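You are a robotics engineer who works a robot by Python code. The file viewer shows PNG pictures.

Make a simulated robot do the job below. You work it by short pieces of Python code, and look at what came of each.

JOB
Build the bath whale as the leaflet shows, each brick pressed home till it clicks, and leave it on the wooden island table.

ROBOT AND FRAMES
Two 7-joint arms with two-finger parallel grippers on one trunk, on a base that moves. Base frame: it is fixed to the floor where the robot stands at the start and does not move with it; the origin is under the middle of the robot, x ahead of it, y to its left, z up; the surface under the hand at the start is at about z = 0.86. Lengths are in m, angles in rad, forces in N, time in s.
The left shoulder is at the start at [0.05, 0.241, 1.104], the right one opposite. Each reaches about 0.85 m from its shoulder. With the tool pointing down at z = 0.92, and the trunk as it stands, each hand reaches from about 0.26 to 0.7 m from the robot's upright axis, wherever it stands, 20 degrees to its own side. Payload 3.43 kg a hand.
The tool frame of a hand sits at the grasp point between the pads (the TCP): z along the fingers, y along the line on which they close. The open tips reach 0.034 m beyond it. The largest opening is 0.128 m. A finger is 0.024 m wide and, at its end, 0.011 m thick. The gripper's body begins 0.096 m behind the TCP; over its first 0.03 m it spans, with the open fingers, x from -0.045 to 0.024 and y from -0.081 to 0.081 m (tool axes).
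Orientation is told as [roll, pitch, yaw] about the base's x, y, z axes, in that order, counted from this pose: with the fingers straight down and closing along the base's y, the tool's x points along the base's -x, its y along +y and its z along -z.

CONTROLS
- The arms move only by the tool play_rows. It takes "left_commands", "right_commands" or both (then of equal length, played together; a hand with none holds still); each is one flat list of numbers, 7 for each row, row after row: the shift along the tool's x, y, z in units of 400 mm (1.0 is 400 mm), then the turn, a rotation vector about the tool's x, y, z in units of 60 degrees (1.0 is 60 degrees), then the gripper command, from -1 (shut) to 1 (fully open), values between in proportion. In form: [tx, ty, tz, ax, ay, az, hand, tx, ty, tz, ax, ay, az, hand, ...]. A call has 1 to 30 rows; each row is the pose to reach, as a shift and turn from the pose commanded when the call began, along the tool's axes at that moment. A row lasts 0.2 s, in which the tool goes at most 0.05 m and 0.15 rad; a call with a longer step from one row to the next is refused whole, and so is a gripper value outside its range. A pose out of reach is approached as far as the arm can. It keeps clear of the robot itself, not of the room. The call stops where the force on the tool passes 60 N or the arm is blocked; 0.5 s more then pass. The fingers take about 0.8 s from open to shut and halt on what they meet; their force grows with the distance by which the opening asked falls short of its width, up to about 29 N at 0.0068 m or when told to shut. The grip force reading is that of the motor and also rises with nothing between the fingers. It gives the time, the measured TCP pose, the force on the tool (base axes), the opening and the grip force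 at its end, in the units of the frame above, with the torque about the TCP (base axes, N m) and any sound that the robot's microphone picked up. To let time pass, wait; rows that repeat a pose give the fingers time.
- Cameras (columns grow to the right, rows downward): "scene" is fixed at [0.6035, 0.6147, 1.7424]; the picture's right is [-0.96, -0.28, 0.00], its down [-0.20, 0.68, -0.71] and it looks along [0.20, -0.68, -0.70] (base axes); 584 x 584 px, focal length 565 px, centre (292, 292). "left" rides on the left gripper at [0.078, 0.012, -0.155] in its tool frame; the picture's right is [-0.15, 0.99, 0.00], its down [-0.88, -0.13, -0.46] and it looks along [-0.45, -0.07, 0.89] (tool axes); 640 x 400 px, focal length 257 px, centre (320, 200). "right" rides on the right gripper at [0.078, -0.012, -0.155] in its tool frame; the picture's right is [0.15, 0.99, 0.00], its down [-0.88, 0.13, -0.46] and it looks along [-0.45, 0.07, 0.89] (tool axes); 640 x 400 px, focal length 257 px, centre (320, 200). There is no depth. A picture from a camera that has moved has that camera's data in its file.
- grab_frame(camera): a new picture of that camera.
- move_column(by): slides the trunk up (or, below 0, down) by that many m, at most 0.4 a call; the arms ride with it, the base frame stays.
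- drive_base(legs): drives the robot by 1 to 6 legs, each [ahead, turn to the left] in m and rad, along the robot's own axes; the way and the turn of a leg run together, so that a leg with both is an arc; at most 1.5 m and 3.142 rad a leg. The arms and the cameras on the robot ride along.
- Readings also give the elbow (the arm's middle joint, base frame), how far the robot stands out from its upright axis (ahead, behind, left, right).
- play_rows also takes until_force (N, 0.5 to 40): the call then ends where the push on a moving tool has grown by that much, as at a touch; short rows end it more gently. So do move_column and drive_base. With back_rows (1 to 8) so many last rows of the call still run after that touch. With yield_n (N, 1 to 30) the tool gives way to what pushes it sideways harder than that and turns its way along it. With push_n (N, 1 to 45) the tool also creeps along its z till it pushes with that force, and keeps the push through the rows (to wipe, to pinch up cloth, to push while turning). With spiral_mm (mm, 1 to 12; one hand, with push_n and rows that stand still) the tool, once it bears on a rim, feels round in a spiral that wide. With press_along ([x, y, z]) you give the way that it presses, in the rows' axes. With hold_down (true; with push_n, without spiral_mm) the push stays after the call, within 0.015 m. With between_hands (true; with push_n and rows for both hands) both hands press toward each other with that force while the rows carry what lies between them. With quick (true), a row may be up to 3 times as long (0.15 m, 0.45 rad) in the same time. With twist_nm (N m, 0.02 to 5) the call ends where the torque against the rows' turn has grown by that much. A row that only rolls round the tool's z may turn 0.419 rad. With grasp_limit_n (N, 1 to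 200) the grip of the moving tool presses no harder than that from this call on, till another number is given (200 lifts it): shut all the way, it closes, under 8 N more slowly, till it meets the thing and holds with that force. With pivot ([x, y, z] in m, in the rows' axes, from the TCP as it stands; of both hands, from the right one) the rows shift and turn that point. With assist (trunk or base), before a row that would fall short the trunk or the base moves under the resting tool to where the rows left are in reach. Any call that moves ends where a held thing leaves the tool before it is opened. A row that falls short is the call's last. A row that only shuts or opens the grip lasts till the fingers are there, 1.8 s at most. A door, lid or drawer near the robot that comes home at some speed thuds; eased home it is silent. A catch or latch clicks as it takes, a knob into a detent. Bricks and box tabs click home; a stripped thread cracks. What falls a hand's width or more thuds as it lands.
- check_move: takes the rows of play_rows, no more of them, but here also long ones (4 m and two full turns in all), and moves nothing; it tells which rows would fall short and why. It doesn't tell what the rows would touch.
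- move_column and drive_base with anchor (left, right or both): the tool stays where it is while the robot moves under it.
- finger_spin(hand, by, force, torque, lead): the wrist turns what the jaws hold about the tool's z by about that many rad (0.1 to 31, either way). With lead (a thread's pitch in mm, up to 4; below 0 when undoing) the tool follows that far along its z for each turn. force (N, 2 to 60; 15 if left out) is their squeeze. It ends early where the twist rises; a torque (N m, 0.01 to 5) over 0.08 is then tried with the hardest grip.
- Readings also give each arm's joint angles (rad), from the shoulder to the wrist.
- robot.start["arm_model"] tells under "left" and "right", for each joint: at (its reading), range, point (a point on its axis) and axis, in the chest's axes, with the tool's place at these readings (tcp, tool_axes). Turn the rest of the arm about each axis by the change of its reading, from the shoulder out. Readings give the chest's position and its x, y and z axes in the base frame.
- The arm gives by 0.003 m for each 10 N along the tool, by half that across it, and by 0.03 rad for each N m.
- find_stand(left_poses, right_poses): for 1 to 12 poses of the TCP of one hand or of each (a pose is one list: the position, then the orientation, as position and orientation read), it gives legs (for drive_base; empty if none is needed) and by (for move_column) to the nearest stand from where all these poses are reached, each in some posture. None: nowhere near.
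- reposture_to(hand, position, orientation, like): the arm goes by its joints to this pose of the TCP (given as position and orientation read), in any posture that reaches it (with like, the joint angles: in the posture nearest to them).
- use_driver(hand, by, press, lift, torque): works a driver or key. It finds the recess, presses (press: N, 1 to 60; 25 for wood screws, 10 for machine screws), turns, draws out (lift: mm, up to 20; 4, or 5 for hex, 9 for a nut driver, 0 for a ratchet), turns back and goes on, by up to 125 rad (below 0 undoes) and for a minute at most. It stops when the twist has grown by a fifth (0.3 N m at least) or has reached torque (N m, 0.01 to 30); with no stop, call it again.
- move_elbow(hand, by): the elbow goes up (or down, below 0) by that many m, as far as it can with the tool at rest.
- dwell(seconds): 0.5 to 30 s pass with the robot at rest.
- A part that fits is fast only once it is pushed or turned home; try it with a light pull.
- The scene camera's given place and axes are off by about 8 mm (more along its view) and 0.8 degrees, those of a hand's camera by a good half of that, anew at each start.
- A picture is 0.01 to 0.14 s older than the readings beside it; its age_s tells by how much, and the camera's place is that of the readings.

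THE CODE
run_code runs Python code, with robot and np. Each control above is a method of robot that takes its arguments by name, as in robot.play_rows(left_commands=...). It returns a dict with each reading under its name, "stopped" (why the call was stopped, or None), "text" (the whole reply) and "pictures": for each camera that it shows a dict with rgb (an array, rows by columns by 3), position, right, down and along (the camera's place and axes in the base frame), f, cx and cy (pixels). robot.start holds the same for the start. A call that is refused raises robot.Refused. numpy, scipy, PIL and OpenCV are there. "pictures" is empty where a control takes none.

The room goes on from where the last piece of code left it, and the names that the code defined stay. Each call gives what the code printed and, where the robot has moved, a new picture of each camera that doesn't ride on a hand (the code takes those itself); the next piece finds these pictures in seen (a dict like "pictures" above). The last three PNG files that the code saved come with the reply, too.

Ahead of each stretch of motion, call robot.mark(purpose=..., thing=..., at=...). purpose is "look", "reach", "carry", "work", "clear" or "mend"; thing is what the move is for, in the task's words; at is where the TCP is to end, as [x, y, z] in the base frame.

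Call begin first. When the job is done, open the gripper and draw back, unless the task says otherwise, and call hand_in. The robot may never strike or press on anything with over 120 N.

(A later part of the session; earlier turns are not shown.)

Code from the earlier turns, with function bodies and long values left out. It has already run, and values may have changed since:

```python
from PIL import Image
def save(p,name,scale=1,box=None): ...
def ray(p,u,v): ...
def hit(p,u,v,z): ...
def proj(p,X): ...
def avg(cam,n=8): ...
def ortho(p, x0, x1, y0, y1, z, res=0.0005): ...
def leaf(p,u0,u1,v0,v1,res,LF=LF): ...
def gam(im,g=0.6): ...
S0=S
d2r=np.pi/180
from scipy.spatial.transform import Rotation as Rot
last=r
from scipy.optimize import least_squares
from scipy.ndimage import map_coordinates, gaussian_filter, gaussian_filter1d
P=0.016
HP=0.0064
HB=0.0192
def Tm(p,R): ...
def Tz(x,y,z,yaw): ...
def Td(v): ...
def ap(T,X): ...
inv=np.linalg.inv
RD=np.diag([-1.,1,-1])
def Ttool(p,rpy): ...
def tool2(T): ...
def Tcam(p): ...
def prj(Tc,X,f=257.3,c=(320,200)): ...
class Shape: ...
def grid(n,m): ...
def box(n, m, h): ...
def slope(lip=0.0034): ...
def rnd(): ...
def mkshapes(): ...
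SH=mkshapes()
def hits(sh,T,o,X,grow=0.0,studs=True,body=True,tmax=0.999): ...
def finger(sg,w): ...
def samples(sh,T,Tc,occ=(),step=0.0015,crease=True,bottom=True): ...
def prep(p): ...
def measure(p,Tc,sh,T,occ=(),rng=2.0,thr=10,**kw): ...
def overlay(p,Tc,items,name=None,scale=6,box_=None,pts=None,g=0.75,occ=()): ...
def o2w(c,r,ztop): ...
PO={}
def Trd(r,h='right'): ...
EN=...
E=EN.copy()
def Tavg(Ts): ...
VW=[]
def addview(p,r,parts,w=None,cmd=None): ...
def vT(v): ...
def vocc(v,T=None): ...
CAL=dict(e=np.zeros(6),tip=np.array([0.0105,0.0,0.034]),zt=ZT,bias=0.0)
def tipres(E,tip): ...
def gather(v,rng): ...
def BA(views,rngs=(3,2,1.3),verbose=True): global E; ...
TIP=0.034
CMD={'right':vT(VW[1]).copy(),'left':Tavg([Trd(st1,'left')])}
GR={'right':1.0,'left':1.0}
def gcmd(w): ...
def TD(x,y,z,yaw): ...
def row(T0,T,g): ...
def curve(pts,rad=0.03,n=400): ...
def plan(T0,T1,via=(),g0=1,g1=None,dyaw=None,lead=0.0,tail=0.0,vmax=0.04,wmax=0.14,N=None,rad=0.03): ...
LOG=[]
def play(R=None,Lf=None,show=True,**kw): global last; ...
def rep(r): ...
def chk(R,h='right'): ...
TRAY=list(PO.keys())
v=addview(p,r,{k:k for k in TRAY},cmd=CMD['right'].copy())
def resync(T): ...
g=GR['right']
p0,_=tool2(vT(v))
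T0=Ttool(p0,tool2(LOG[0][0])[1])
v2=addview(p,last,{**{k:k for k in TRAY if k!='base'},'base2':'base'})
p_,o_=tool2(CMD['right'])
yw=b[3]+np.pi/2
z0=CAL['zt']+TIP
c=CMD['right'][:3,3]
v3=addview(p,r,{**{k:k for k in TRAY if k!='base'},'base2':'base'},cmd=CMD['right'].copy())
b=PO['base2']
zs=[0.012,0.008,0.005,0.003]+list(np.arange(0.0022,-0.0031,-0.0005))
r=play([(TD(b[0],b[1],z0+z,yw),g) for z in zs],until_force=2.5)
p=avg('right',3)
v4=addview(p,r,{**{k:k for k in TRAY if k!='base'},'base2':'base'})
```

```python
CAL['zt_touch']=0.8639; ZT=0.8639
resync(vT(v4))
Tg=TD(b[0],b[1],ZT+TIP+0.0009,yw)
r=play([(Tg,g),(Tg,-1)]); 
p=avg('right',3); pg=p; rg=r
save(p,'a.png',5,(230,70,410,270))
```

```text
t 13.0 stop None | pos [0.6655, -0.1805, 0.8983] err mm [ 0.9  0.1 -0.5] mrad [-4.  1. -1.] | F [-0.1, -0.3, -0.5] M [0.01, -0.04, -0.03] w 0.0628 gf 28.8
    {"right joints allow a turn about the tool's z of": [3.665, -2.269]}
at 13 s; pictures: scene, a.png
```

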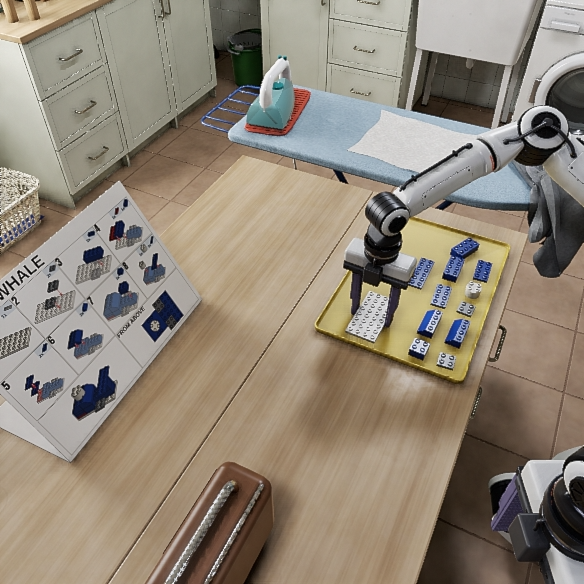

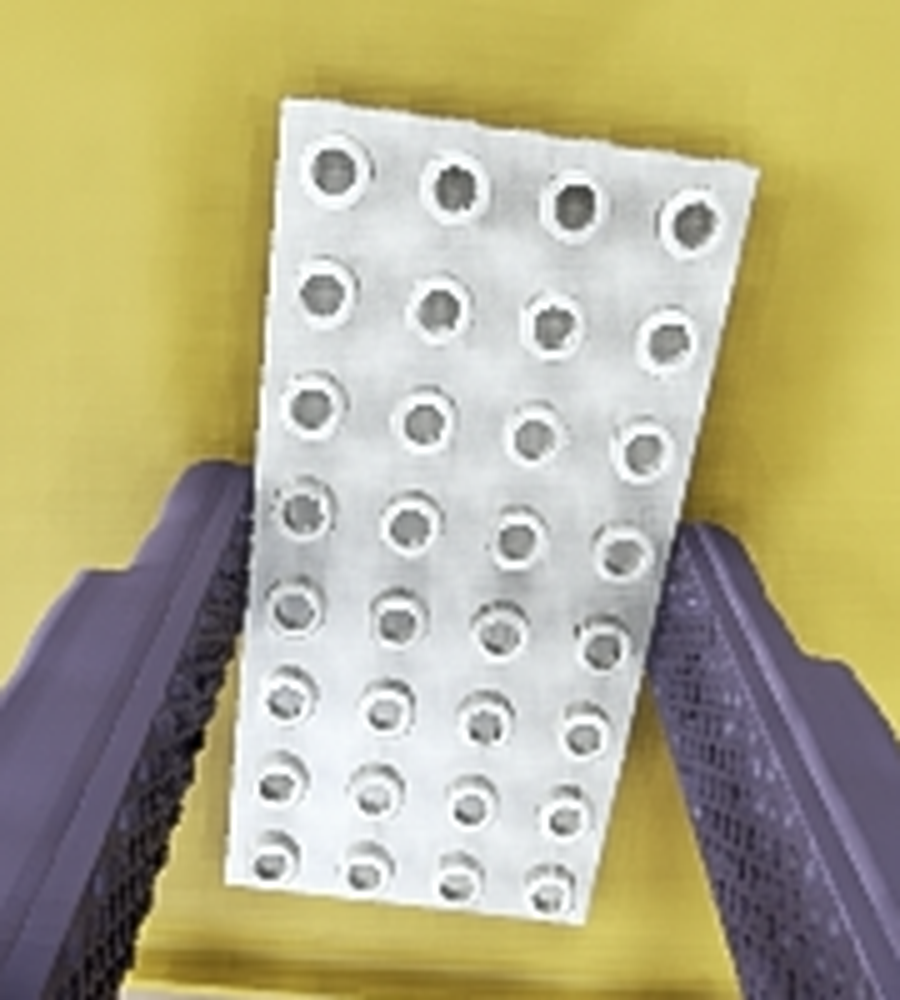

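```python
def rob(e,s=0.3,sig=0.6): return np.sign(e)*np.sqrt(2*s*s*np.log1p(0.5*(e/s)**2))/sig
def fit(p,Tc,items,T,sig,occ=(),rngs=(3,2,1.3,1.3),T0=None,bias=None,verbose=True,use=None,**kw):
    """rigid group of (shape,Tlocal) at pose T; sig: prior sd of 6 local dofs about T0"""
    T0=T.copy() if T0 is None else T0; sig=np.array(sig,float); D=inv(T0)@T
    x=np.r_[D[:3,3],Rot.from_matrix(D[:3,:3]).as_rotvec(),CAL['bias']*1e-3]
    for rng in rngs:
        T=T0@Td(x); Xs=[];ms=[];ns=[];sg=[]
        for a,(sh,Tl) in enumerate(items):
            if use is not None and a not in use: continue
            oc=list(occ)+[(s2,T@T2,0.0008) for c,(s2,T2) in enumerate(items) if c!=a]
            X,m,n,K=measure(p,Tc,sh,T@Tl,oc,rng,**kw)
            if len(X)==0: continue
            c=prj(Tc,ap(T@Tl,sh.V.mean(0))); Xs.append(ap(Tl,X)); ms.append(m); ns.append(n); sg.append(np.sign(((m-c)*n).sum(1))*(1-K[:,1]))
        X,m,n,sg=map(np.concatenate,(Xs,ms,ns,sg))
        er=lambda x:((prj(Tc,ap(T0@Td(x),X))-m)*n).sum(1)+sg*x[6]*1e3
        s=least_squares(lambda x:np.r_[rob(er(x)),x[:6]/sig,(x[6]*1e3-(CAL['bias'] if bias is None else bias))/0.1],x,x_scale=1e-3); x=s.x
    sd=np.sqrt(np.diag(inv(s.jac.T@s.jac)))
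    if verbose: print('  fit n',len(X),'mad %.2f'%np.median(np.abs(er(x))),'d',(x*1e3).round(2),'sd',(sd[:6]*1e3).round(2))
    return T0@Td(x),m
def Hnom(depth,yaw=0,dx=0):  # part frame in the tool frame; depth = tip height above the part's bottom
    return Tm([0,0,TIP+depth],RD)@Tz(dx,0,0,yaw)
I4=np.eye(4)
def focc(w,T=I4,g=0.0015): return [(finger(s,w),T,g) for s in(-1,1)]
H,m=fit(pg,E,[(SH['base'],I4)],Hnom(0.0005,-np.pi/2),[.003,.003,.003,.02,.02,.02],focc(0.064))
SITE=np.array([0.585,0.0]); MY=-10*d2r
robot.mark(purpose='carry',thing='white base plate',at=[0.585,0.0,0.895])
c=CMD['right'][:3,3]
R=plan(CMD['right'],TD(*SITE,0.860+TIP+0.012,MY),via=[[c[0],c[1],0.96],[*SITE,0.96]],g0=-1,lead=0.03,tail=0.02)
chk(R); r=play(R)
p=avg('right',3)
H2,m=fit(p,E,[(SH['base'],I4)],Hnom(0.0005,-np.pi/2),[.003,.003,.003,.02,.02,.02],focc(0.064))
overlay(p,E,[(SH['base'],H2)],'a.png',scale=5,box_=(230,70,410,270),pts=m);
print(tool2(Tcam(p)@inv(EN)))
```

```text
fit n 219 mad 0.16 d [-0.   -0.06  0.12 -6.05 12.18  1.6  -0.36] sd [ 0.05  0.09  0.37  3.72 10.4   1.07]
right hand would fall short: row 8, 9, 10, 11, 12, 13, 14, 15 (row 8: joint 1, 2 at its end (1 is at the shoulder); short by 0.015 m and 0.087 rad; another posture of the arm reaches the last pose; with assist the robot looks for a place from which the rows are in reach)
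t 15.0 stop None | pos [0.6238, -0.0897, 0.9592] err mm [ 38.8 -89.7  53.2] mrad [  5.  -5. 754.] | F [0.1, 0.4, -0.3] M [0.01, 0.01, 0.01] w 0.0628 gf 29.4
    {'right hand out of reach, approached as far as the arm can': 'row 8 (row 8: joint 1, 2 at its end (1 is at the shoulder); short by 0.012 m and 0.07 rad)', "right joints allow a turn about the tool's z of": [2.443, -3.316]}
  fit n 217 mad 0.18 d [ 0.08 -0.32  0.23 -1.92  8.47  0.14 -0.4 ] sd [ 0.06  0.09  0.37  3.82 10.49  1.09]
(array([ 0.624 , -0.0891,  0.9591]), array([ 0.0064, -0.0041,  0.5794]))
at 15 s; pictures: scene, a.png
```

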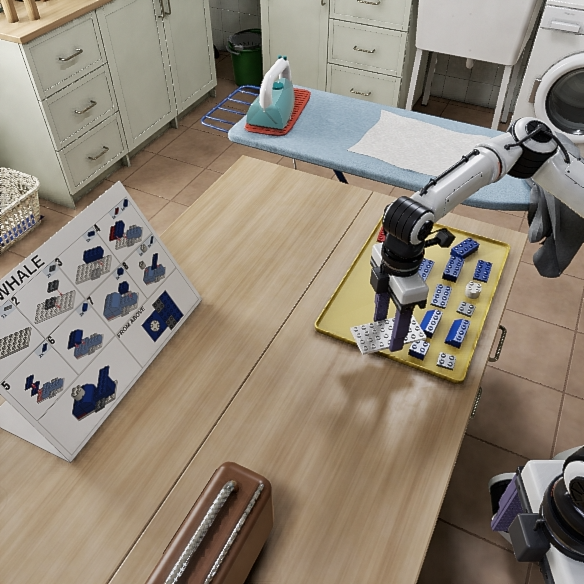

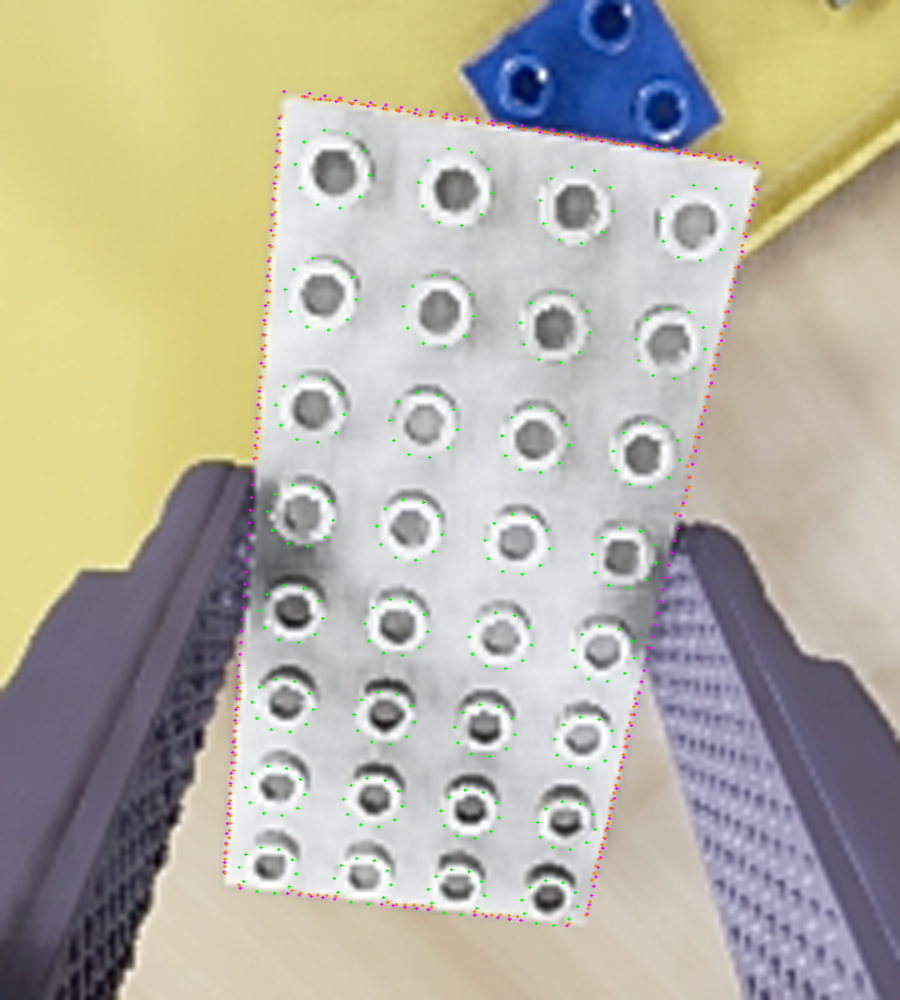

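```python
print(last['text'])
AM=robot.start['arm_model']['right']; q0=np.array(AM['at']); QR=np.array(AM['range']); PT=np.array(AM['point']); AX=np.array(AM['axis']); AX=AX/np.linalg.norm(AX,axis=1)[:,None]
TT0=Tm(AM['tcp'],np.array(AM['tool_axes']).T)
def fk(q,all_=False):
    T=np.eye(4); pts=[];axs=[]
    for i in range(7):
        pts.append(ap(T,PT[i])); axs.append(T[:3,:3]@AX[i])
        Rm=Rot.from_rotvec(AX[i]*(q[i]-q0[i])).as_matrix(); T=T@Tm(PT[i]-Rm@PT[i],Rm)
    return (T@TT0,np.array(pts),np.array(axs)) if all_ else T@TT0
def chest(r): return Tm(r['chest position'],np.array(r['chest axes']).T)
qn=np.array(last['right_joint angles']); print(tool2(chest(last)@fk(qn)))
def ik(Tc,T,q,wc=0.02):
    Tl=inv(Tc)@T; mid=QR.mean(1); hw=(QR[:,1]-QR[:,0])/2
    def f(q):
        F=fk(q); m=np.minimum(q-QR[:,0],QR[:,1]-q)
        return np.r_[(F[:3,3]-Tl[:3,3])*100,Rot.from_matrix(F[:3,:3]@Tl[:3,:3].T).as_rotvec()*20,wc*np.exp(-m/0.25)*5]
    s=least_squares(f,np.clip(q,QR[:,0]+1e-3,QR[:,1]-1e-3),bounds=(QR[:,0],QR[:,1]),max_nfev=60)
    q=s.x; m=np.minimum(q-QR[:,0],QR[:,1]-q)
    return q,np.linalg.norm(s.fun[:3])*10,m.min(),m.argmin()+1,ap(Tc,fk(q,True)[1][3])
tests={'site':TD(0.585,0,0.90,MY),'site far hi':TD(0.64,0.0,0.97,MY),'site near':TD(0.535,0.01,0.9,MY),'site 90':TD(0.60,0.03,0.905,MY+np.pi/2),'site180':TD(0.535,0.01,0.93,MY+np.pi),
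 'g1':TD(0.505,-0.106,0.904,80*d2r),'g1 hi':TD(0.505,-0.106,0.96,0),'red':TD(0.681,-0.453,0.9,0),'red hi':TD(0.681,-0.453,0.96,0),'p2':TD(0.452,-0.385,0.9,0),'b2':TD(0.497,-0.441,0.91,55*d2r),'sB':TD(0.49,-0.18,0.9,0),'sB hi':TD(0.49,-0.18,0.97,0),'rnd':TD(0.469,-0.309,0.91,0)}
Tc=chest(last)
def survey(Tc,qs):
    for k,T in tests.items():
        q,e,m,j,el=ik(Tc,T,qs); print('%-12s'%k,q.round(2),'err %.1f mm margin %.2f j%d'%(e,m,j),el.round(2))
print('other family'); survey(Tc,np.array([2.2,0.4,-1.5,1.4,1.2,-1.7,0.0]))
print('other family b'); survey(Tc,np.array([2.2,0.4,1.5,1.4,1.2,-1.7,0.0]))
```

```text
clock: 15.0
left_position: [0.4199, 0.359, 1.0994]
left_orientation: [-0.002, -0.002, 0.297]
left_ft_force: [0.1, -0.5, 0.1]
left_torque: [-0.03, 0.0, -0.02]
left_grip_width: 0.1282
left_gripper_force: 0.1
left_joint angles: [2.292, 1.056, -1.682, 1.855, -1.065, 1.953, -2.114]
left_elbow: [0.2037, 0.5322, 1.2145]
right_position: [0.6238, -0.0897, 0.9592]
right_orientation: [0.005, -0.005, 0.579]
right_ft_force: [0.1, 0.4, -0.3]
right_torque: [0.01, 0.01, 0.01]
right_grip_width: 0.0628
right_gripper_force: 29.4
right_joint angles: [-1.154, 2.562, 1.255, 1.529, 1.922, -1.504, 0.452]
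right_elbow: [0.4541, -0.3384, 1.2091]
right hand out of reach, approached as far as the arm can: row 8 (row 8: joint 1, 2 at its end (1 is at the shoulder); short by 0.012 m and 0.07 rad)
right joints allow a turn about the tool's z of: [2.443, -3.316]
trunk travel left (down, up): [-0.275, 0.126]
robot x, y, heading: [0.0992, 0.0094, 0.149]
stands out: [0.553, 0.28, 0.566, 0.465]
chest position: [0.0992, 0.0072, 1.1035]
chest axes: [[0.989, 0.1477, 0.0], [-0.1477, 0.989, 0.0], [0.0, 0.0, 1.0]]
(array([ 0.624 , -0.0897,  0.9602]), array([ 0.0052, -0.0062,  0.5799]))
other family
site         [ 1.83  0.39 -1.82  1.57  1.81 -1.43  1.46] err 0.0 mm margin 0.58 j6 [ 0.48 -0.28  1.17]
site far hi  [ 1.9   0.3  -1.78  1.25  1.91 -1.57  1.24] err 0.0 mm margin 0.43 j6 [ 0.48 -0.25  1.2 ]
site near    [ 1.85  0.4  -1.8   1.75  1.8  -1.41  1.62] err 0.0 mm margin 0.60 j6 [ 0.48 -0.28  1.18]
site 90      [ 1.81  0.28 -1.8   1.42  1.83 -1.45 -0.15] err 0.0 mm margin 0.56 j6 [ 0.49 -0.25  1.17]
site180      [ 1.92  0.39 -1.79  1.73  1.87 -1.44 -1.54] err 0.0 mm margin 0.57 j6 [ 0.47 -0.28  1.2 ]
g1           [ 1.95  0.78 -1.89  2.08  1.79 -1.41 -0.01] err 0.0 mm margin 0.43 j4 [ 0.43 -0.39  1.18]
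g1 hi        [ 2.13  0.76 -1.91  2.04  1.95 -1.45  1.33] err 0.0 mm margin 0.48 j4 [ 0.42 -0.39  1.22]
red          [ 1.86  1.08 -1.94  1.05  1.74 -1.54  0.09] err 0.0 mm margin 0.47 j6 [ 0.38 -0.46  1.14]
red hi       [ 2.03  1.03 -2.04  1.    1.8  -1.64  0.07] err 0.0 mm margin 0.37 j6 [ 0.38 -0.45  1.17]
p2           [ 1.03  1.8  -0.99  2.19  1.7  -1.55  0.58] err 0.0 mm margin 0.32 j4 [ 0.19 -0.53  1.14]
b2           [ 0.99  1.72 -0.92  1.92  1.68 -1.61 -0.58] err 0.0 mm margin 0.39 j6 [ 0.21 -0.53  1.13]
sB           [ 1.98  1.05 -1.92  2.21  1.74 -1.46  1.26] err 0.0 mm margin 0.31 j4 [ 0.38 -0.46  1.16]
sB hi        [ 2.24  1.02 -1.97  2.15  1.95 -1.54  1.21] err 0.0 mm margin 0.36 j4 [ 0.37 -0.45  1.21]
rnd          [ 1.99  1.53 -1.84  2.25  1.68 -1.68  0.87] err 0.0 mm margin 0.27 j4 [ 0.26 -0.52  1.11]
other family b
site         [ 1.43 -0.4   2.57  0.03  2.86 -1.94  0.62] err 147.7 mm margin 0.00 j4 [ 0.45 -0.07  1.05]
site far hi  [ 1.59 -0.4   2.57  0.03  2.86 -1.95  0.54] err 124.1 mm margin 0.00 j4 [ 0.45 -0.07  1.09]
site near    [ 1.4  -0.4   2.57  0.03  2.86 -2.01  0.6 ] err 179.3 mm margin 0.00 j5 [ 0.45 -0.07  1.04]
site 90      [ 1.7   0.3  -1.64  1.42  1.7  -1.56 -0.13] err 0.0 mm margin 0.45 j6 [ 0.49 -0.25  1.14]
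site180      [ 1.98  0.38 -1.87  1.73  1.93 -1.39 -1.56] err 0.0 mm margin 0.62 j6 [ 0.47 -0.28  1.21]
g1           [ 1.8   0.81 -1.71  2.08  1.72 -1.52  0.01] err 0.0 mm margin 0.43 j4 [ 0.44 -0.4   1.15]
g1 hi        [ 1.48 -0.4   2.57  0.03  2.86 -2.01  0.39] err 186.8 mm margin 0.00 j2 [ 0.45 -0.07  1.06]
red          [ 2.8   0.59  2.57  1.77  2.86 -0.45 -0.42] err 94.1 mm margin 0.00 j3 [ 0.31 -0.39  1.34]
red hi       [ 2.82  0.46  2.57  1.72  2.86 -0.57 -0.37] err 89.6 mm margin 0.00 j3 [ 0.31 -0.36  1.36]
p2           [ 2.94  0.4   2.56  2.19  2.75 -0.59 -0.19] err 0.0 mm margin 0.01 j3 [ 0.27 -0.34  1.38]
b2           [ 2.88  0.52  2.55  1.92  2.75 -0.74 -1.24] err 0.0 mm margin 0.01 j3 [ 0.29 -0.37  1.35]
sB           [ 1.33 -0.36  2.57  0.03  2.86 -2.01  0.42] err 184.3 mm margin 0.00 j3 [ 0.45 -0.08  1.02]
sB hi        [ 1.79 -0.4   2.57  0.6   2.86 -2.01  0.1 ] err 154.7 mm margin 0.00 j2 [ 0.45 -0.07  1.15]
rnd          [ 2.97  0.38  2.57  2.33  2.86 -0.42 -0.25] err 47.0 mm margin 0.00 j1 [ 0.27 -0.34  1.38]
at 15 s; pictures: none, as the robot has not moved
```

```python
def after(a,t):
    x,y,h=0.0992,0.0072,0.149; ch=a*np.sin(t/2)/(t/2)
    return Tz(x+ch*np.cos(h+t/2),y+ch*np.sin(h+t/2),1.1035,h+t)
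for a,t in [(-0.08,0.45),(-0.10,0.5),(-0.12,0.6),(-0.14,0.7),(-0.16,0.8)]:
    Tc=after(a,t); print('==',a,t,Tc[:2,3],'shoulder',ap(Tc,PT[1]))
    out=[]
    for k,T in tests.items():
        q,e,m,j,el=ik(Tc,T,np.array([-0.6,2.1,0.8,1.6,1.9,-1.5,0.3-tool2(T)[1][2]+0.5])); out.append('%s %.2f(j%d)%s q2=%.2f z%.2f'%(k,m,j,'!' if e>0.5 else '',q[1],el[2]))
    print('; '.join(out))
```

```text
== -0.08 0.45 [ 0.0254 -0.0218] shoulder [ 0.2026 -0.1928  1.1035]
site 0.22(j2) q2=2.34 z1.23; site far hi 0.18(j2) q2=2.38 z1.24; site near 0.23(j2) q2=2.34 z1.24; site 90 0.14(j2) q2=2.43 z1.23; site180 0.25(j2) q2=2.32 z1.24; g1 0.33(j4) q2=1.97 z1.21; g1 hi 0.37(j4) q2=1.99 z1.22; red 0.27(j6) q2=1.50 z1.09; red hi 0.46(j6) q2=1.88 z1.19; p2 0.01(j6) q2=0.83 z1.01; b2 0.01(j6) q2=0.93 z1.02; sB 0.23(j4) q2=1.45 z1.08; sB hi 0.29(j4) q2=2.01 z1.23; rnd 0.03(j6) q2=1.03 z1.03
== -0.1 0.5 [ 0.008  -0.0312] shoulder [ 0.1936 -0.1932  1.1035]
site 0.25(j2) q2=2.31 z1.23; site far hi 0.21(j2) q2=2.36 z1.24; site near 0.26(j2) q2=2.30 z1.24; site 90 0.17(j2) q2=2.40 z1.23; site180 0.28(j2) q2=2.29 z1.24; g1 0.36(j4) q2=1.92 z1.20; g1 hi 0.41(j4) q2=1.96 z1.22; red 0.26(j6) q2=1.49 z1.09; red hi 0.12(j6) q2=1.56 z1.11; p2 0.01(j6) q2=0.82 z1.01; b2 0.00(j6) q2=0.91 z1.02; sB 0.22(j6) q2=1.41 z1.07; sB hi 0.32(j4) q2=2.02 z1.23; rnd 0.03(j6) q2=1.01 z1.03
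== -0.12 0.6 [-0.0073 -0.0441] shoulder [ 0.1936 -0.1867  1.1035]
site 0.35(j2) q2=2.22 z1.23; site far hi 0.30(j2) q2=2.27 z1.24; site near 0.36(j2) q2=2.20 z1.23; site 90 0.26(j2) q2=2.31 z1.23; site180 0.38(j2) q2=2.19 z1.23; g1 0.36(j4) q2=1.79 z1.17; g1 hi 0.40(j4) q2=1.98 z1.23; red 0.19(j6) q2=1.39 z1.07; red hi 0.06(j6) q2=1.47 z1.09; p2 0.00(j6) q2=0.72 z1.01; b2 0.00(j6) q2=0.82 z1.02; sB 0.15(j6) q2=1.29 z1.05; sB hi 0.32(j4) q2=1.96 z1.19; rnd 0.01(j6) q2=0.91 z1.02
== -0.14 0.7 [-0.0212 -0.0584] shoulder [ 0.1929 -0.1803  1.1035]
site 0.46(j2) q2=2.11 z1.22; site far hi 0.39(j2) q2=2.17 z1.23; site near 0.47(j2) q2=2.09 z1.22; site 90 0.36(j2) q2=2.21 z1.23; site180 0.48(j2) q2=2.08 z1.23; g1 0.23(j6) q2=1.45 z1.08; g1 hi 0.40(j4) q2=1.98 z1.22; red 0.15(j6) q2=1.31 z1.06; red hi 0.01(j6) q2=1.40 z1.08; p2 0.00(j1)! q2=0.61 z1.01; b2 0.00(j1)! q2=0.72 z1.02; sB 0.10(j6) q2=1.17 z1.04; sB hi 0.00(j6) q2=1.28 z1.08; rnd 0.00(j6) q2=0.81 z1.02
== -0.16 0.8 [-0.0337 -0.0741] shoulder [ 0.1915 -0.1739  1.1035]
site 0.57(j2) q2=1.99 z1.21; site far hi 0.48(j2) q2=2.09 z1.23; site near 0.59(j2) q2=1.98 z1.21; site 90 0.46(j2) q2=2.10 z1.22; site180 0.58(j2) q2=1.99 z1.22; g1 0.16(j6) q2=1.32 z1.06; g1 hi 0.40(j4) q2=1.92 z1.19; red 0.11(j6) q2=1.24 z1.05; red hi 0.00(j6) q2=1.33 z1.08; p2 0.00(j2)! q2=2.57 z1.02; b2 0.00(j1)! q2=0.62 z1.01; sB 0.07(j6) q2=1.07 z1.03; sB hi 0.00(j1)! q2=1.15 z1.06; rnd 0.00(j1)! q2=0.69 z1.01
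at 15 s; pictures: none, as the robot has not moved
```

```python
def ik2(Tc,T,q,ez):
    Tl=inv(Tc)@T
    def f(q):
        F,pts,_=fk(q,True)
        return np.r_[(F[:3,3]-Tl[:3,3])*100,Rot.from_matrix(F[:3,:3]@Tl[:3,:3].T).as_rotvec()*20,(pts[3,2]+Tc[2,3]-ez)*30]
    s=least_squares(f,q,max_nfev=80); q=s.x; m=np.minimum(q-QR[:,0],QR[:,1]-q)
    return q,np.linalg.norm(s.fun[:3])*10,m.min(),m.argmin()+1,ap(Tc,fk(q,True)[1][3])
for a,t in [(-0.12,0.6),(-0.14,0.7)]:
    Tc=after(a,t); print('==',a,t,Tc[:2,3],'shoulder',ap(Tc,PT[1]))
    for k,T in tests.items():
        q,e,m,j,el=ik2(Tc,T,np.array([-0.3,2.1,0.6,1.6,1.9,-1.5,0.8-tool2(T)[1][2]]),1.23); print('%-12s'%k,q.round(2),'err %.1f mm margin %.2f j%d'%(e,m,j),el.round(2))
for uv in [(505,205),(540,265),(560,200),(530,140)]: print(uv,hit(S0,*uv,0.85))
save(avg('scene',3),'s.png',4,(400,60,584,330))
```

```text
== -0.12 0.6 [-0.0073 -0.0441] shoulder [ 0.1936 -0.1867  1.1035]
site         [-0.79  2.22  0.57  1.69  2.   -1.23  1.39] err 0.0 mm margin 0.35 j2 [ 0.47 -0.26  1.23]
site far hi  [-0.84  2.25  0.75  1.39  2.04 -1.46  1.2 ] err 0.0 mm margin 0.32 j1 [ 0.47 -0.25  1.23]
site near    [-0.77  2.2   0.62  1.87  1.94 -1.23  1.57] err 0.0 mm margin 0.37 j2 [ 0.47 -0.27  1.23]
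site 90      [-0.88  2.31  0.64  1.56  2.05 -1.24 -0.22] err 0.0 mm margin 0.26 j2 [ 0.47 -0.23  1.23]
site180      [-0.75  2.17  0.7   1.85  1.96 -1.33 -1.58] err 0.0 mm margin 0.39 j2 [ 0.46 -0.27  1.23]
g1           [-0.06  2.   -0.06  2.16  1.88 -1.25 -0.11] err 0.0 mm margin 0.36 j4 [ 0.41 -0.38  1.23]
g1 hi        [ 0.05  1.99  0.04  2.11  1.97 -1.43  1.26] err 0.0 mm margin 0.40 j4 [ 0.4  -0.38  1.23]
red          [-0.12  2.05 -0.85  0.99  2.58 -1.2  -0.24] err 0.0 mm margin 0.28 j5 [ 0.41 -0.37  1.23]
red hi       [ 0.1   2.03 -0.74  0.93  2.31 -1.41 -0.15] err 0.0 mm margin 0.53 j2 [ 0.39 -0.39  1.23]
p2           [-2.11  0.63  1.77  2.14  1.87 -1.23  0.37] err 0.0 mm margin -0.96 j1 [ 0.18 -0.47  1.23]
b2           [ 0.98  2.42 -1.37  1.85  1.95 -1.26 -0.79] err 0.0 mm margin 0.14 j2 [ 0.21 -0.47  1.23]
sB           [ 0.51  2.06 -0.66  2.25  1.85 -1.23  1.11] err 0.0 mm margin 0.26 j4 [ 0.35 -0.43  1.23]
sB hi        [ 0.61  2.08 -0.51  2.2   2.   -1.46  1.08] err 0.0 mm margin 0.32 j4 [ 0.33 -0.43  1.23]
rnd          [ 0.96  2.37 -1.18  2.23  1.88 -1.27  0.65] err 0.0 mm margin 0.20 j2 [ 0.23 -0.47  1.23]
== -0.14 0.7 [-0.0212 -0.0584] shoulder [ 0.1929 -0.1803  1.1035]
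site         [-0.66  2.14  0.42  1.7   1.99 -1.23  1.38] err 0.0 mm margin 0.43 j2 [ 0.47 -0.26  1.23]
site far hi  [-0.72  2.16  0.61  1.4   2.04 -1.46  1.2 ] err 0.0 mm margin 0.40 j2 [ 0.47 -0.25  1.23]
site near    [-0.63  2.12  0.46  1.88  1.94 -1.23  1.56] err 0.0 mm margin 0.45 j2 [ 0.46 -0.27  1.23]
site 90      [-0.78  2.22  0.52  1.57  2.04 -1.24 -0.22] err 0.0 mm margin 0.35 j2 [ 0.47 -0.23  1.23]
site180      [-0.59  2.1   0.53  1.86  1.95 -1.33 -1.59] err 0.0 mm margin 0.47 j2 [ 0.46 -0.27  1.23]
g1           [ 0.21  2.01 -0.35  2.16  1.88 -1.25 -0.13] err 0.0 mm margin 0.35 j4 [ 0.4  -0.37  1.23]
g1 hi        [ 0.31  2.01 -0.25  2.12  1.97 -1.43  1.24] err 0.0 mm margin 0.40 j4 [ 0.39 -0.38  1.23]
red          [ 0.02  2.05 -1.08  0.96  2.65 -1.19 -0.29] err 0.0 mm margin 0.21 j5 [ 0.41 -0.36  1.23]
red hi       [ 0.26  2.05 -0.97  0.9   2.35 -1.41 -0.19] err 0.0 mm margin 0.51 j5 [ 0.39 -0.38  1.23]
p2           [ 1.06  2.6  -1.44  2.13  1.88 -1.23  0.35] err 0.0 mm margin -0.04 j2 [ 0.18 -0.46  1.23]
b2           [ 1.02  2.51 -1.45  1.83  1.95 -1.26 -0.82] err 0.0 mm margin 0.06 j2 [ 0.21 -0.46  1.23]
sB           [ 0.68  2.13 -0.86  2.25  1.85 -1.23  1.08] err 0.0 mm margin 0.26 j4 [ 0.34 -0.42  1.23]
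sB hi        [ 0.77  2.16 -0.69  2.19  2.   -1.46  1.05] err 0.0 mm margin 0.32 j4 [ 0.33 -0.43  1.23]
rnd          [ 1.01  2.46 -1.27  2.22  1.88 -1.27  0.63] err 0.0 mm margin 0.10 j2 [ 0.22 -0.46  1.23]
(505, 205) [ 0.4046 -0.7215  0.85  ]
(540, 265) [ 0.32   -0.4989  0.85  ]
(560, 200) [ 0.2636 -0.786   0.85  ]
(530, 140) [ 0.3386 -1.0905  0.85  ]
at 15 s; pictures: s.png
```

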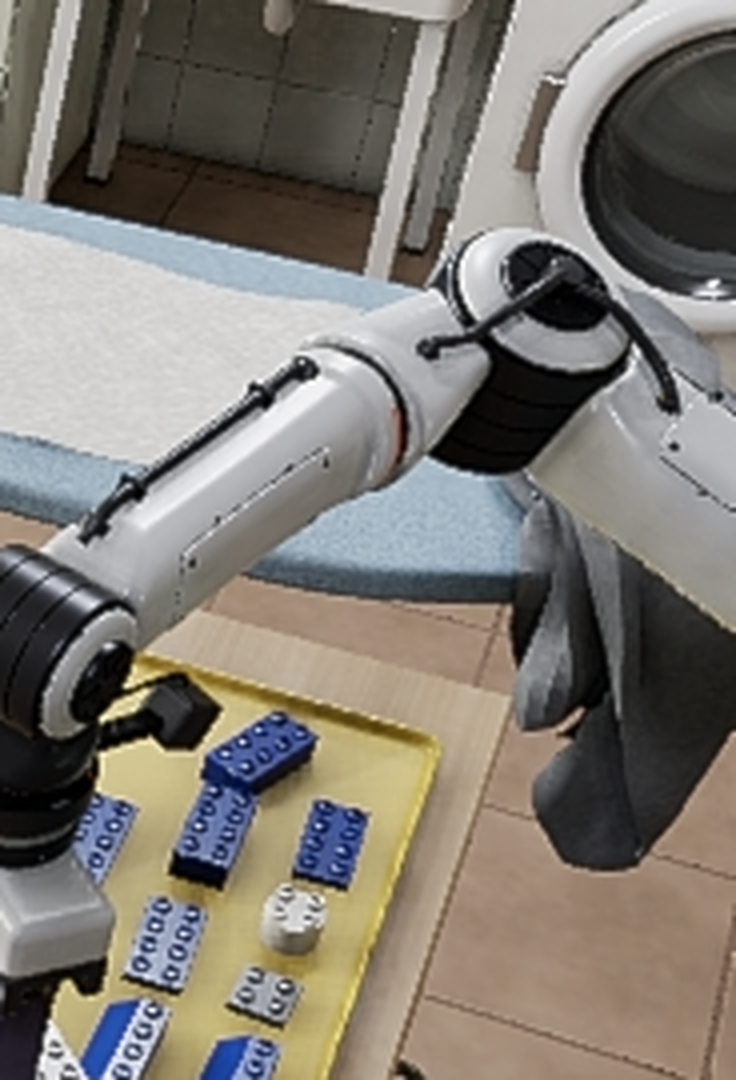

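```python
robot.mark(purpose='carry',thing='white base plate',at=[0.585,0.0,0.895])
r=robot.drive_base(legs=[[-0.12,0.53]],anchor='right'); last=r; print(r['text'])
p=avg('right',3); Tn=Tavg([Trd(r),Tcam(p)@inv(EN)]); print(tool2(Tn))
p_,o_=tool2(Tn); CMD['right']=Ttool(p_,o_)
c=CMD['right'][:3,3]
R=plan(CMD['right'],TD(*SITE,0.860+TIP+0.012,MY),via=[[*SITE,0.96]],g0=-1,tail=0.02)
chk(R)
for k,T in tests.items():
    print(k,end=': '); chk([(Ttool((c+T[:3,3])/2+[0,0,0.03],[0,0,(o_[2]+ (tool2(T)[1][2]))/2]),-1),(T,-1)])
```

```text
clock: 20.4
left_position: [0.0872, 0.4251, 1.0997]
left_orientation: [-0.007, 0.001, 0.832]
left_ft_force: [-0.1, 0.0, 0.0]
left_torque: [0.01, 0.04, 0.0]
left_grip_width: 0.1282
left_gripper_force: 0.0
left_joint angles: [2.279, 1.058, -1.667, 1.854, -1.066, 1.958, -2.108]
left_elbow: [-0.185, 0.4624, 1.213]
right_position: [0.6219, -0.0892, 0.9604]
right_orientation: [0.002, -0.008, 0.581]
right_ft_force: [0.7, 0.1, -0.6]
right_torque: [0.02, 0.03, 0.01]
right_grip_width: 0.0628
right_gripper_force: 29.1
right_joint angles: [-0.99, 1.979, 1.093, 1.557, 1.787, -1.628, 0.445]
right_elbow: [0.4507, -0.3346, 1.1724]
trunk travel left (down, up): [-0.274, 0.127]
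robot x, y, heading: [-0.012, -0.042, 0.684]
stands out: [0.507, 0.28, 0.566, 0.582]
chest position: [-0.011, -0.0397, 1.1025]
chest axes: [[0.7776, 0.6288, -0.0001], [-0.6288, 0.7776, 0.0], [0.0001, 0.0, 1.0]]
(array([ 0.6219, -0.0891,  0.9604]), array([ 0.0017, -0.0079,  0.581 ]))
every row is in reach
site: every row is in reach
site far hi: every row is in reach
site near: every row is in reach
site 90: every row is in reach
site180: every row is in reach
g1: every row is in reach
g1 hi: every row is in reach
red: every row is in reach
red hi: every row is in reach
p2: every row is in reach
b2: every row is in reach
sB: every row is in reach
sB hi: every row is in reach
rnd: every row is in reach
at 20 s; pictures: scene
```

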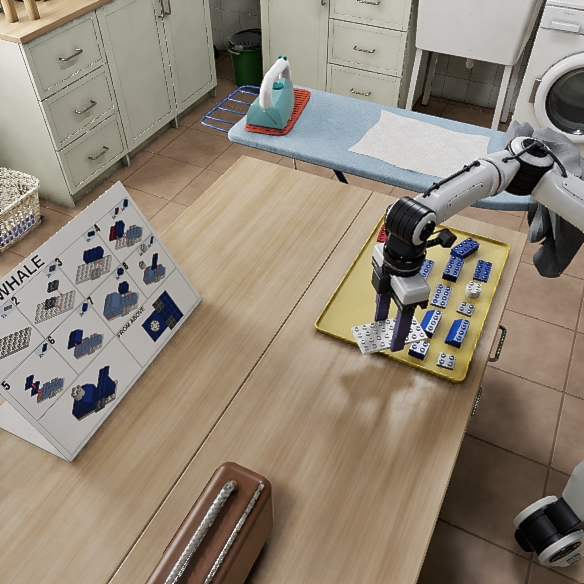

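```python
def est(r=None,n=3):
    r=last if r is None else r
    p=avg('right',n); return p,Tavg([Trd(r),Tcam(p)@inv(EN)])
def short(r): return r['stopped'] is not None or any('out of reach' in k for k in r)
r=play(R); p,Tn=est(); print(tool2(Tn))
assert not short(r)
p_,o_=tool2(Tn); oc=tool2(CMD['right'])[1]; CMD['right']=Ttool(p_,oc+0.7*(o_-oc))
z0=0.860+TIP+0.0005
zs=[0.008,0.005,0.003]+list(np.arange(0.0022,-0.005,-0.0006))
r=play([(TD(*SITE,z0+z,MY),-1) for z in zs],until_force=2.5)
p,Tn=est(); print(tool2(Tn))
H2,m=fit(p,E,[(SH['base'],I4)],Hnom(0.0005,-np.pi/2),[.003,.003,.003,.02,.02,.02],focc(0.064))
overlay(p,E,[(SH['base'],H2)],'a.png',scale=5,box_=(230,70,410,270),pts=m);
```

```text
t 22.4 stop None | pos [0.5829, 0.0004, 0.9069] err mm [-2.1  0.4  0.9] mrad [ 2.  1. -2.] | F [0.1, -0.7, 0.7] M [-0.01, 0.02, 0.01] w 0.0628 gf 28.9
    {"right joints allow a turn about the tool's z of": [1.745, -4.363]}
(array([0.5833, 0.0001, 0.9063]), array([ 0.0007,  0.0015, -0.1759]))
t 24.7 stop stopped in row 9 (right hand): the force on the tool changed by as much as was asked; the commanded pose now lies on the row's line, as far along as the tool got | pos [0.5868, -0.0008, 0.8943] err mm [ 1.8 -0.8  4.2] mrad [ 2. -2.  1.] | F [-0.3, 0.8, 0.6] M [-0.02, 0.06, 0.01] w 0.0628 gf 28.6
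    {"right joints allow a turn about the tool's z of": [1.745, -4.363], 'stopped in row 9 (right hand)': "the force on the tool changed by as much as was asked; the commanded pose now lies on the row's line, as far along as the tool got"}
(array([ 0.5867, -0.001 ,  0.8944]), array([ 0.0014, -0.0018, -0.1748]))
  fit n 221 mad 0.18 d [-0.07  0.25 -0.03 -6.5  13.91  1.22 -0.38] sd [ 0.05  0.09  0.37  3.77 10.83  1.09]
at 25 s; pictures: scene, a.png
```

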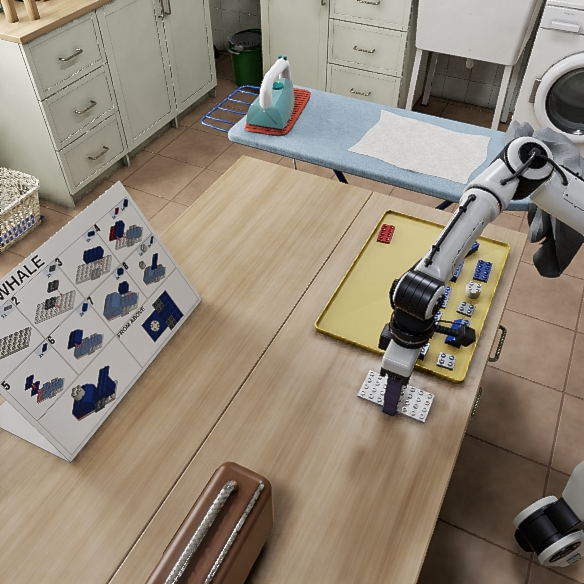

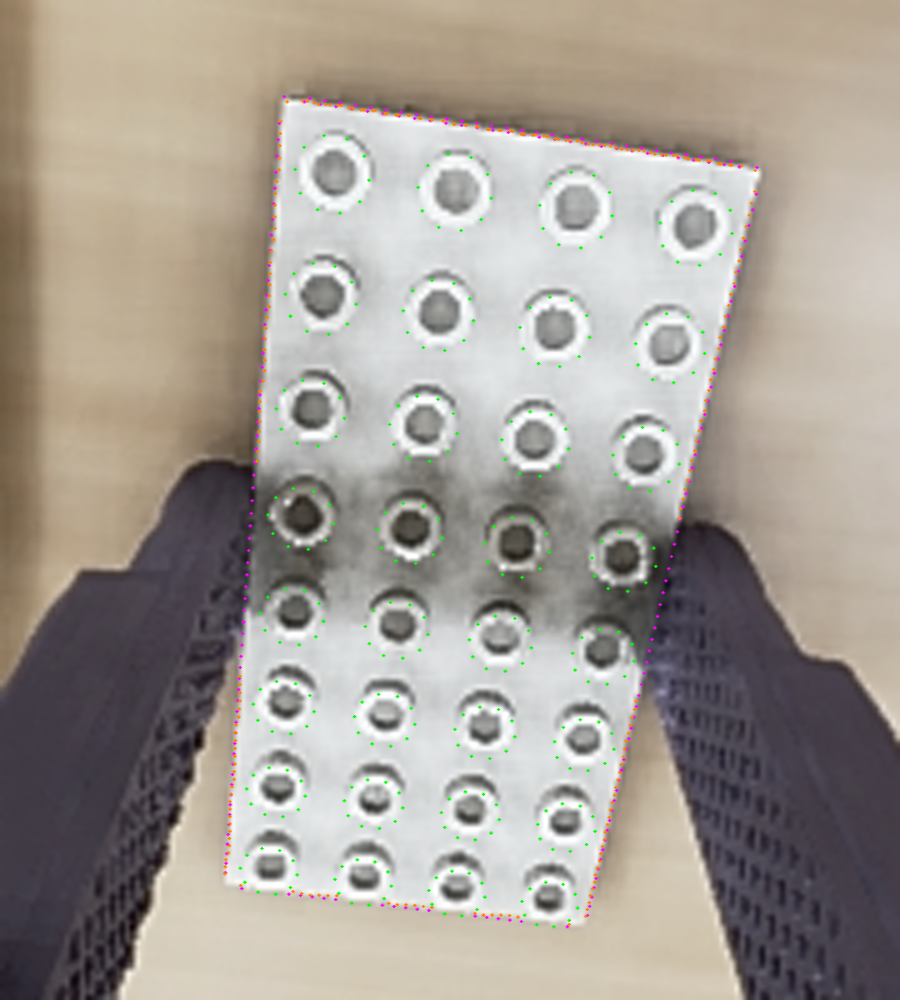

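```python
ZB=0.8600; Trel=Tn.copy()
def ringfit(v,k,verbose=True):
    sh=SH[v['parts'][k]]; T=Tz(*PO[k]); Tc=vT(v)@E; F=prep(v['p']); th=np.arange(24)*np.pi/12
    out=[]
    for h in np.arange(0.002,0.0061,0.00025):
        def ring(r):
            W=ap(T,np.array([(x+r*np.cos(t),y+r*np.sin(t),sh.h+h) for x,y in sh.studs for t in th])); u=prj(Tc,W)-0.5
            ok=(u[:,0]<636)&(u[:,1]>3)
            return sum(map_coordinates(F[c],[u[ok,1],u[ok,0]],order=3,prefilter=False).mean() for c in range(3))
        out.append((max(ring(r)-ring(0.0018) for r in (0.0034,0.0038,0.0042)),h))
    return max(out)
for i,vv in enumerate(VW):
    print(i,[(k,round(ringfit(vv,k)[1]*1e3,2)) for k in ['g1','g2','p1','sA','sB']])
ims=[]
for HS in (0.0034,0.0045):
    ims.append(overlay(VW[2]['p'],vT(VW[2])@E,[(SH['g2'],Tz(*PO['g2']))],scale=11,box_=(544,42,618,106)))
Image.fromarray(np.hstack(ims)).save('a.png')
```

```text
0 [('g1', np.float64(5.0)), ('g2', np.float64(5.25)), ('p1', np.float64(5.25)), ('sA', np.float64(5.0)), ('sB', np.float64(5.75))]
1 [('g1', np.float64(4.25)), ('g2', np.float64(4.0)), ('p1', np.float64(4.0)), ('sA', np.float64(3.5)), ('sB', np.float64(3.5))]
2 [('g1', np.float64(4.0)), ('g2', np.float64(4.0)), ('p1', np.float64(3.75)), ('sA', np.float64(4.0)), ('sB', np.float64(4.25))]
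3 [('g1', np.float64(4.0)), ('g2', np.float64(4.0)), ('p1', np.float64(3.75)), ('sA', np.float64(4.25)), ('sB', np.float64(4.0))]
4 [('g1', np.float64(4.0)), ('g2', np.float64(4.0)), ('p1', np.float64(3.75)), ('sA', np.float64(3.5)), ('sB', np.float64(4.0))]
5 [('g1', np.float64(4.0)), ('g2', np.float64(3.75)), ('p1', np.float64(3.5)), ('sA', np.float64(3.5)), ('sB', np.float64(3.75))]
at 25 s; pictures: a.png
```

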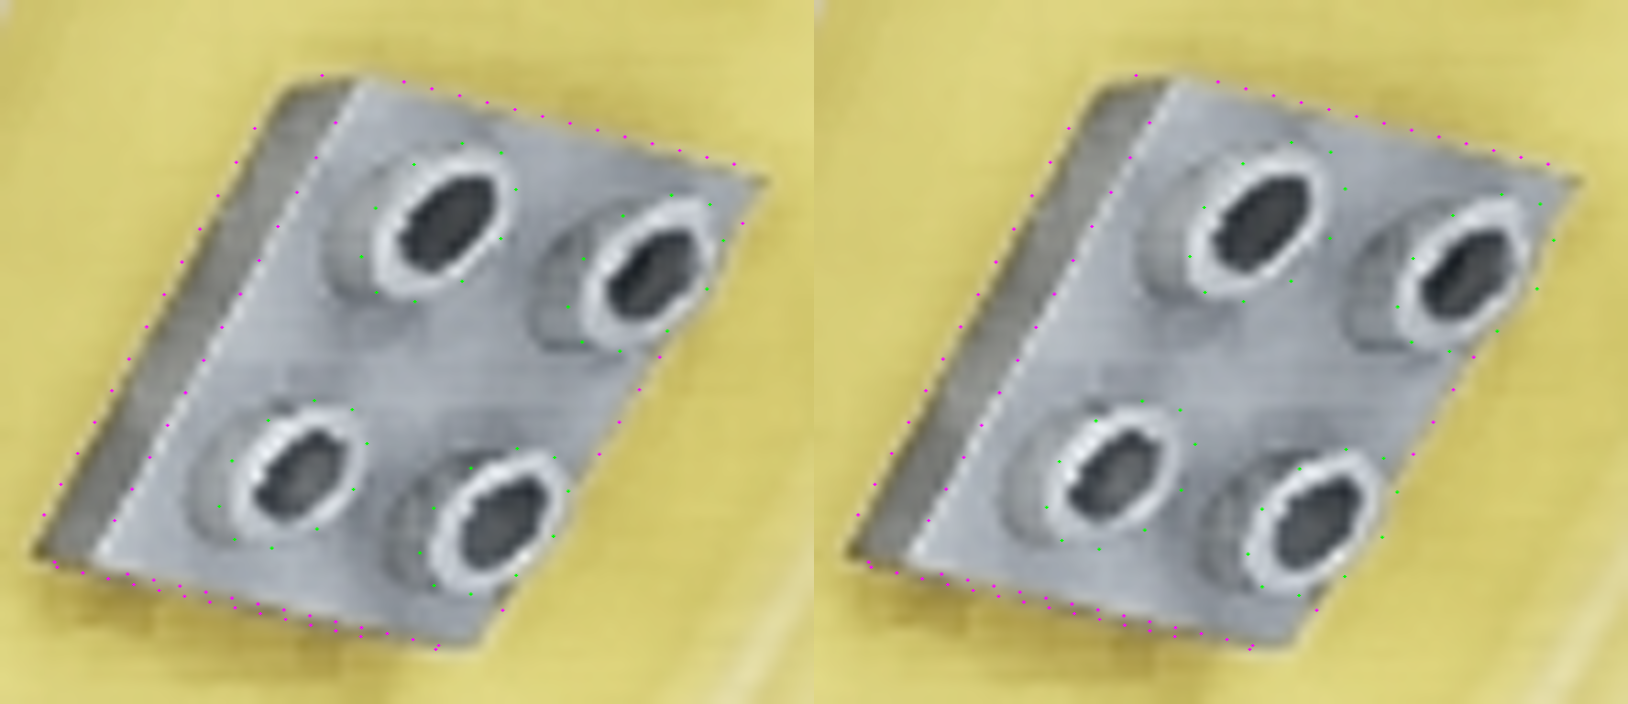

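```python
HS=0.0040
TG=dict(base=Tz(0,0,0,-np.pi/2),g1=Tz(P,2*P,HP,0),g2=Tz(P,-2*P,HP,0),b2=Tz(2*P,0,HP,-np.pi/2),red=Tz(-3*P,0,HP,0),b1=Tz(-P,0,HP,0),p1=Tz(-3*P,0,2*HP,0),p2=Tz(-3*P,0,3*HP,0),
        sA=Tz(-P,0,HP+HB,0),sB=Tz(-3*P,0,HP+HB,np.pi),b22=Tz(3*P,0,HP+HB,0),rnd=Tz(-2*P,0,HP+2*HB,0),tail=Tz(3*P,0,HP+2*HB,0))
def flat(T,z): return Tz(T[0,3],T[1,3],z,np.arctan2(T[1,0],T[0,0]))
def yawof(T): return np.arctan2(T[1,0],T[0,0])
M=flat(Trel@H2@inv(TG['base']),ZB); print(M[:3,3],yawof(M)/d2r)
BUILT=['base']; TRAY.remove('base')
def mitems(): return [(SH[k],TG[k]) for k in BUILT]
def hold(n=2): return [(CMD['right'].copy(),GR['right'])]*n
def see_part(k,p,Tn,w,name='a.png',rngs=(4,2.5,1.5,1.3)):
    """pose of tray part k as seen from tool pose Tn; z left a little free"""
    occ=focc(w,Tn)+[(SH[j],Tz(*PO[j]),0.001) for j in TRAY if j!=k and np.linalg.norm(PO[j][:2]-PO[k][:2])<0.1]
    T,m=fit(p,Tn@E,[(SH[k],I4)],Tz(PO[k][0],PO[k][1],ZT,PO[k][3]),[.005,.005,.0004,.001,.001,.05],occ,rngs)
    if name:
        u=prj(Tn@E,T[:3,3]); overlay(p,Tn@E,[(SH[k],T)],name,scale=5,box_=(int(u[0]-90),max(0,int(u[1]-60)),int(u[0]+90),int(u[1]+60)),pts=m)
    return T
def see_model(p,Tn,w,held=None,name='b.png',rngs=(3,2,1.3,1.3),sig=(.004,.004,.0004,.001,.001,.03),**kw):
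    occ=focc(w,Tn)+([(SH[held[0]],Tn@held[1],0.0015)] if held else [])
    T,m=fit(p,Tn@E,mitems(),M,sig,occ,rngs,**kw)
    if name: overlay(p,Tn@E,[(s,T@t) for s,t in mitems()]+([(SH[held[0]],Tn@held[1])] if held else []),name,scale=6,pts=m)
    return T
resync(Trel); c=CMD['right'][:3,3].copy(); T0=CMD['right'].copy()
k='g1'; b=PO[k]
robot.mark(purpose='clear',thing='white base plate',at=[float(c[0]),float(c[1]),0.94])
r=play([(T0,gcmd(0.078))])
robot.mark(purpose='reach',thing='first grey 2x2 plate (fin)',at=[float(b[0]),float(b[1]),0.905])
R=plan(T0,TD(b[0],b[1],ZT+TIP+0.03,b[3]),via=[[c[0],c[1],0.945],[b[0],b[1],0.945]],g0=GR['right'],g1=gcmd(0.034),lead=0.025,tail=0.01,vmax=0.03,rad=0.02)
r=play(R+[R[-1]]); p,Tn=est(); print(tool2(Tn)); 
Tp=see_part(k,p,Tn,0.034); Mn=see_model(p,Tn,0.034); save(p,'r.png',2)
```

```text
[ 0.587  -0.0009  0.86  ] -9.942947214183766
t 25.2 stop None | pos [0.5868, -0.0009, 0.8942] err mm [ 0.1  0.1 -0.2] mrad [ 2. -2. -1.] | F [0.9, -0.1, 0.7] M [-0.02, 0.0, -0.01] w 0.0778 gf 0.0
    {"right joints allow a turn about the tool's z of": [1.745, -4.363]}
t 27.4 stop None | pos [0.5038, -0.1057, 0.9281] err mm [-1.   0.1  0.2] mrad [ 0. -7. -2.] | F [-0.4, 0.3, 0.1] M [0.02, 0.04, 0.0] w 0.0339 gf 0.0
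    {"right joints allow a turn about the tool's z of": [1.571, -4.363]}
(array([ 0.5033, -0.106 ,  0.9274]), array([ 0.0006, -0.006 , -0.0954]))
  fit n 92 mad 0.15 d [-0.87  0.86 -0.06  0.    0.06  3.09 -0.35] sd [0.15 0.1  0.38 1.   1.   7.65]
  fit n 152 mad 0.10 d [-0.52 -0.46  0.14  0.15 -0.11 -0.66 -0.39] sd [0.16 0.26 0.35 0.98 0.99 2.88]
at 27 s; pictures: scene, a.png, b.png, r.png
```

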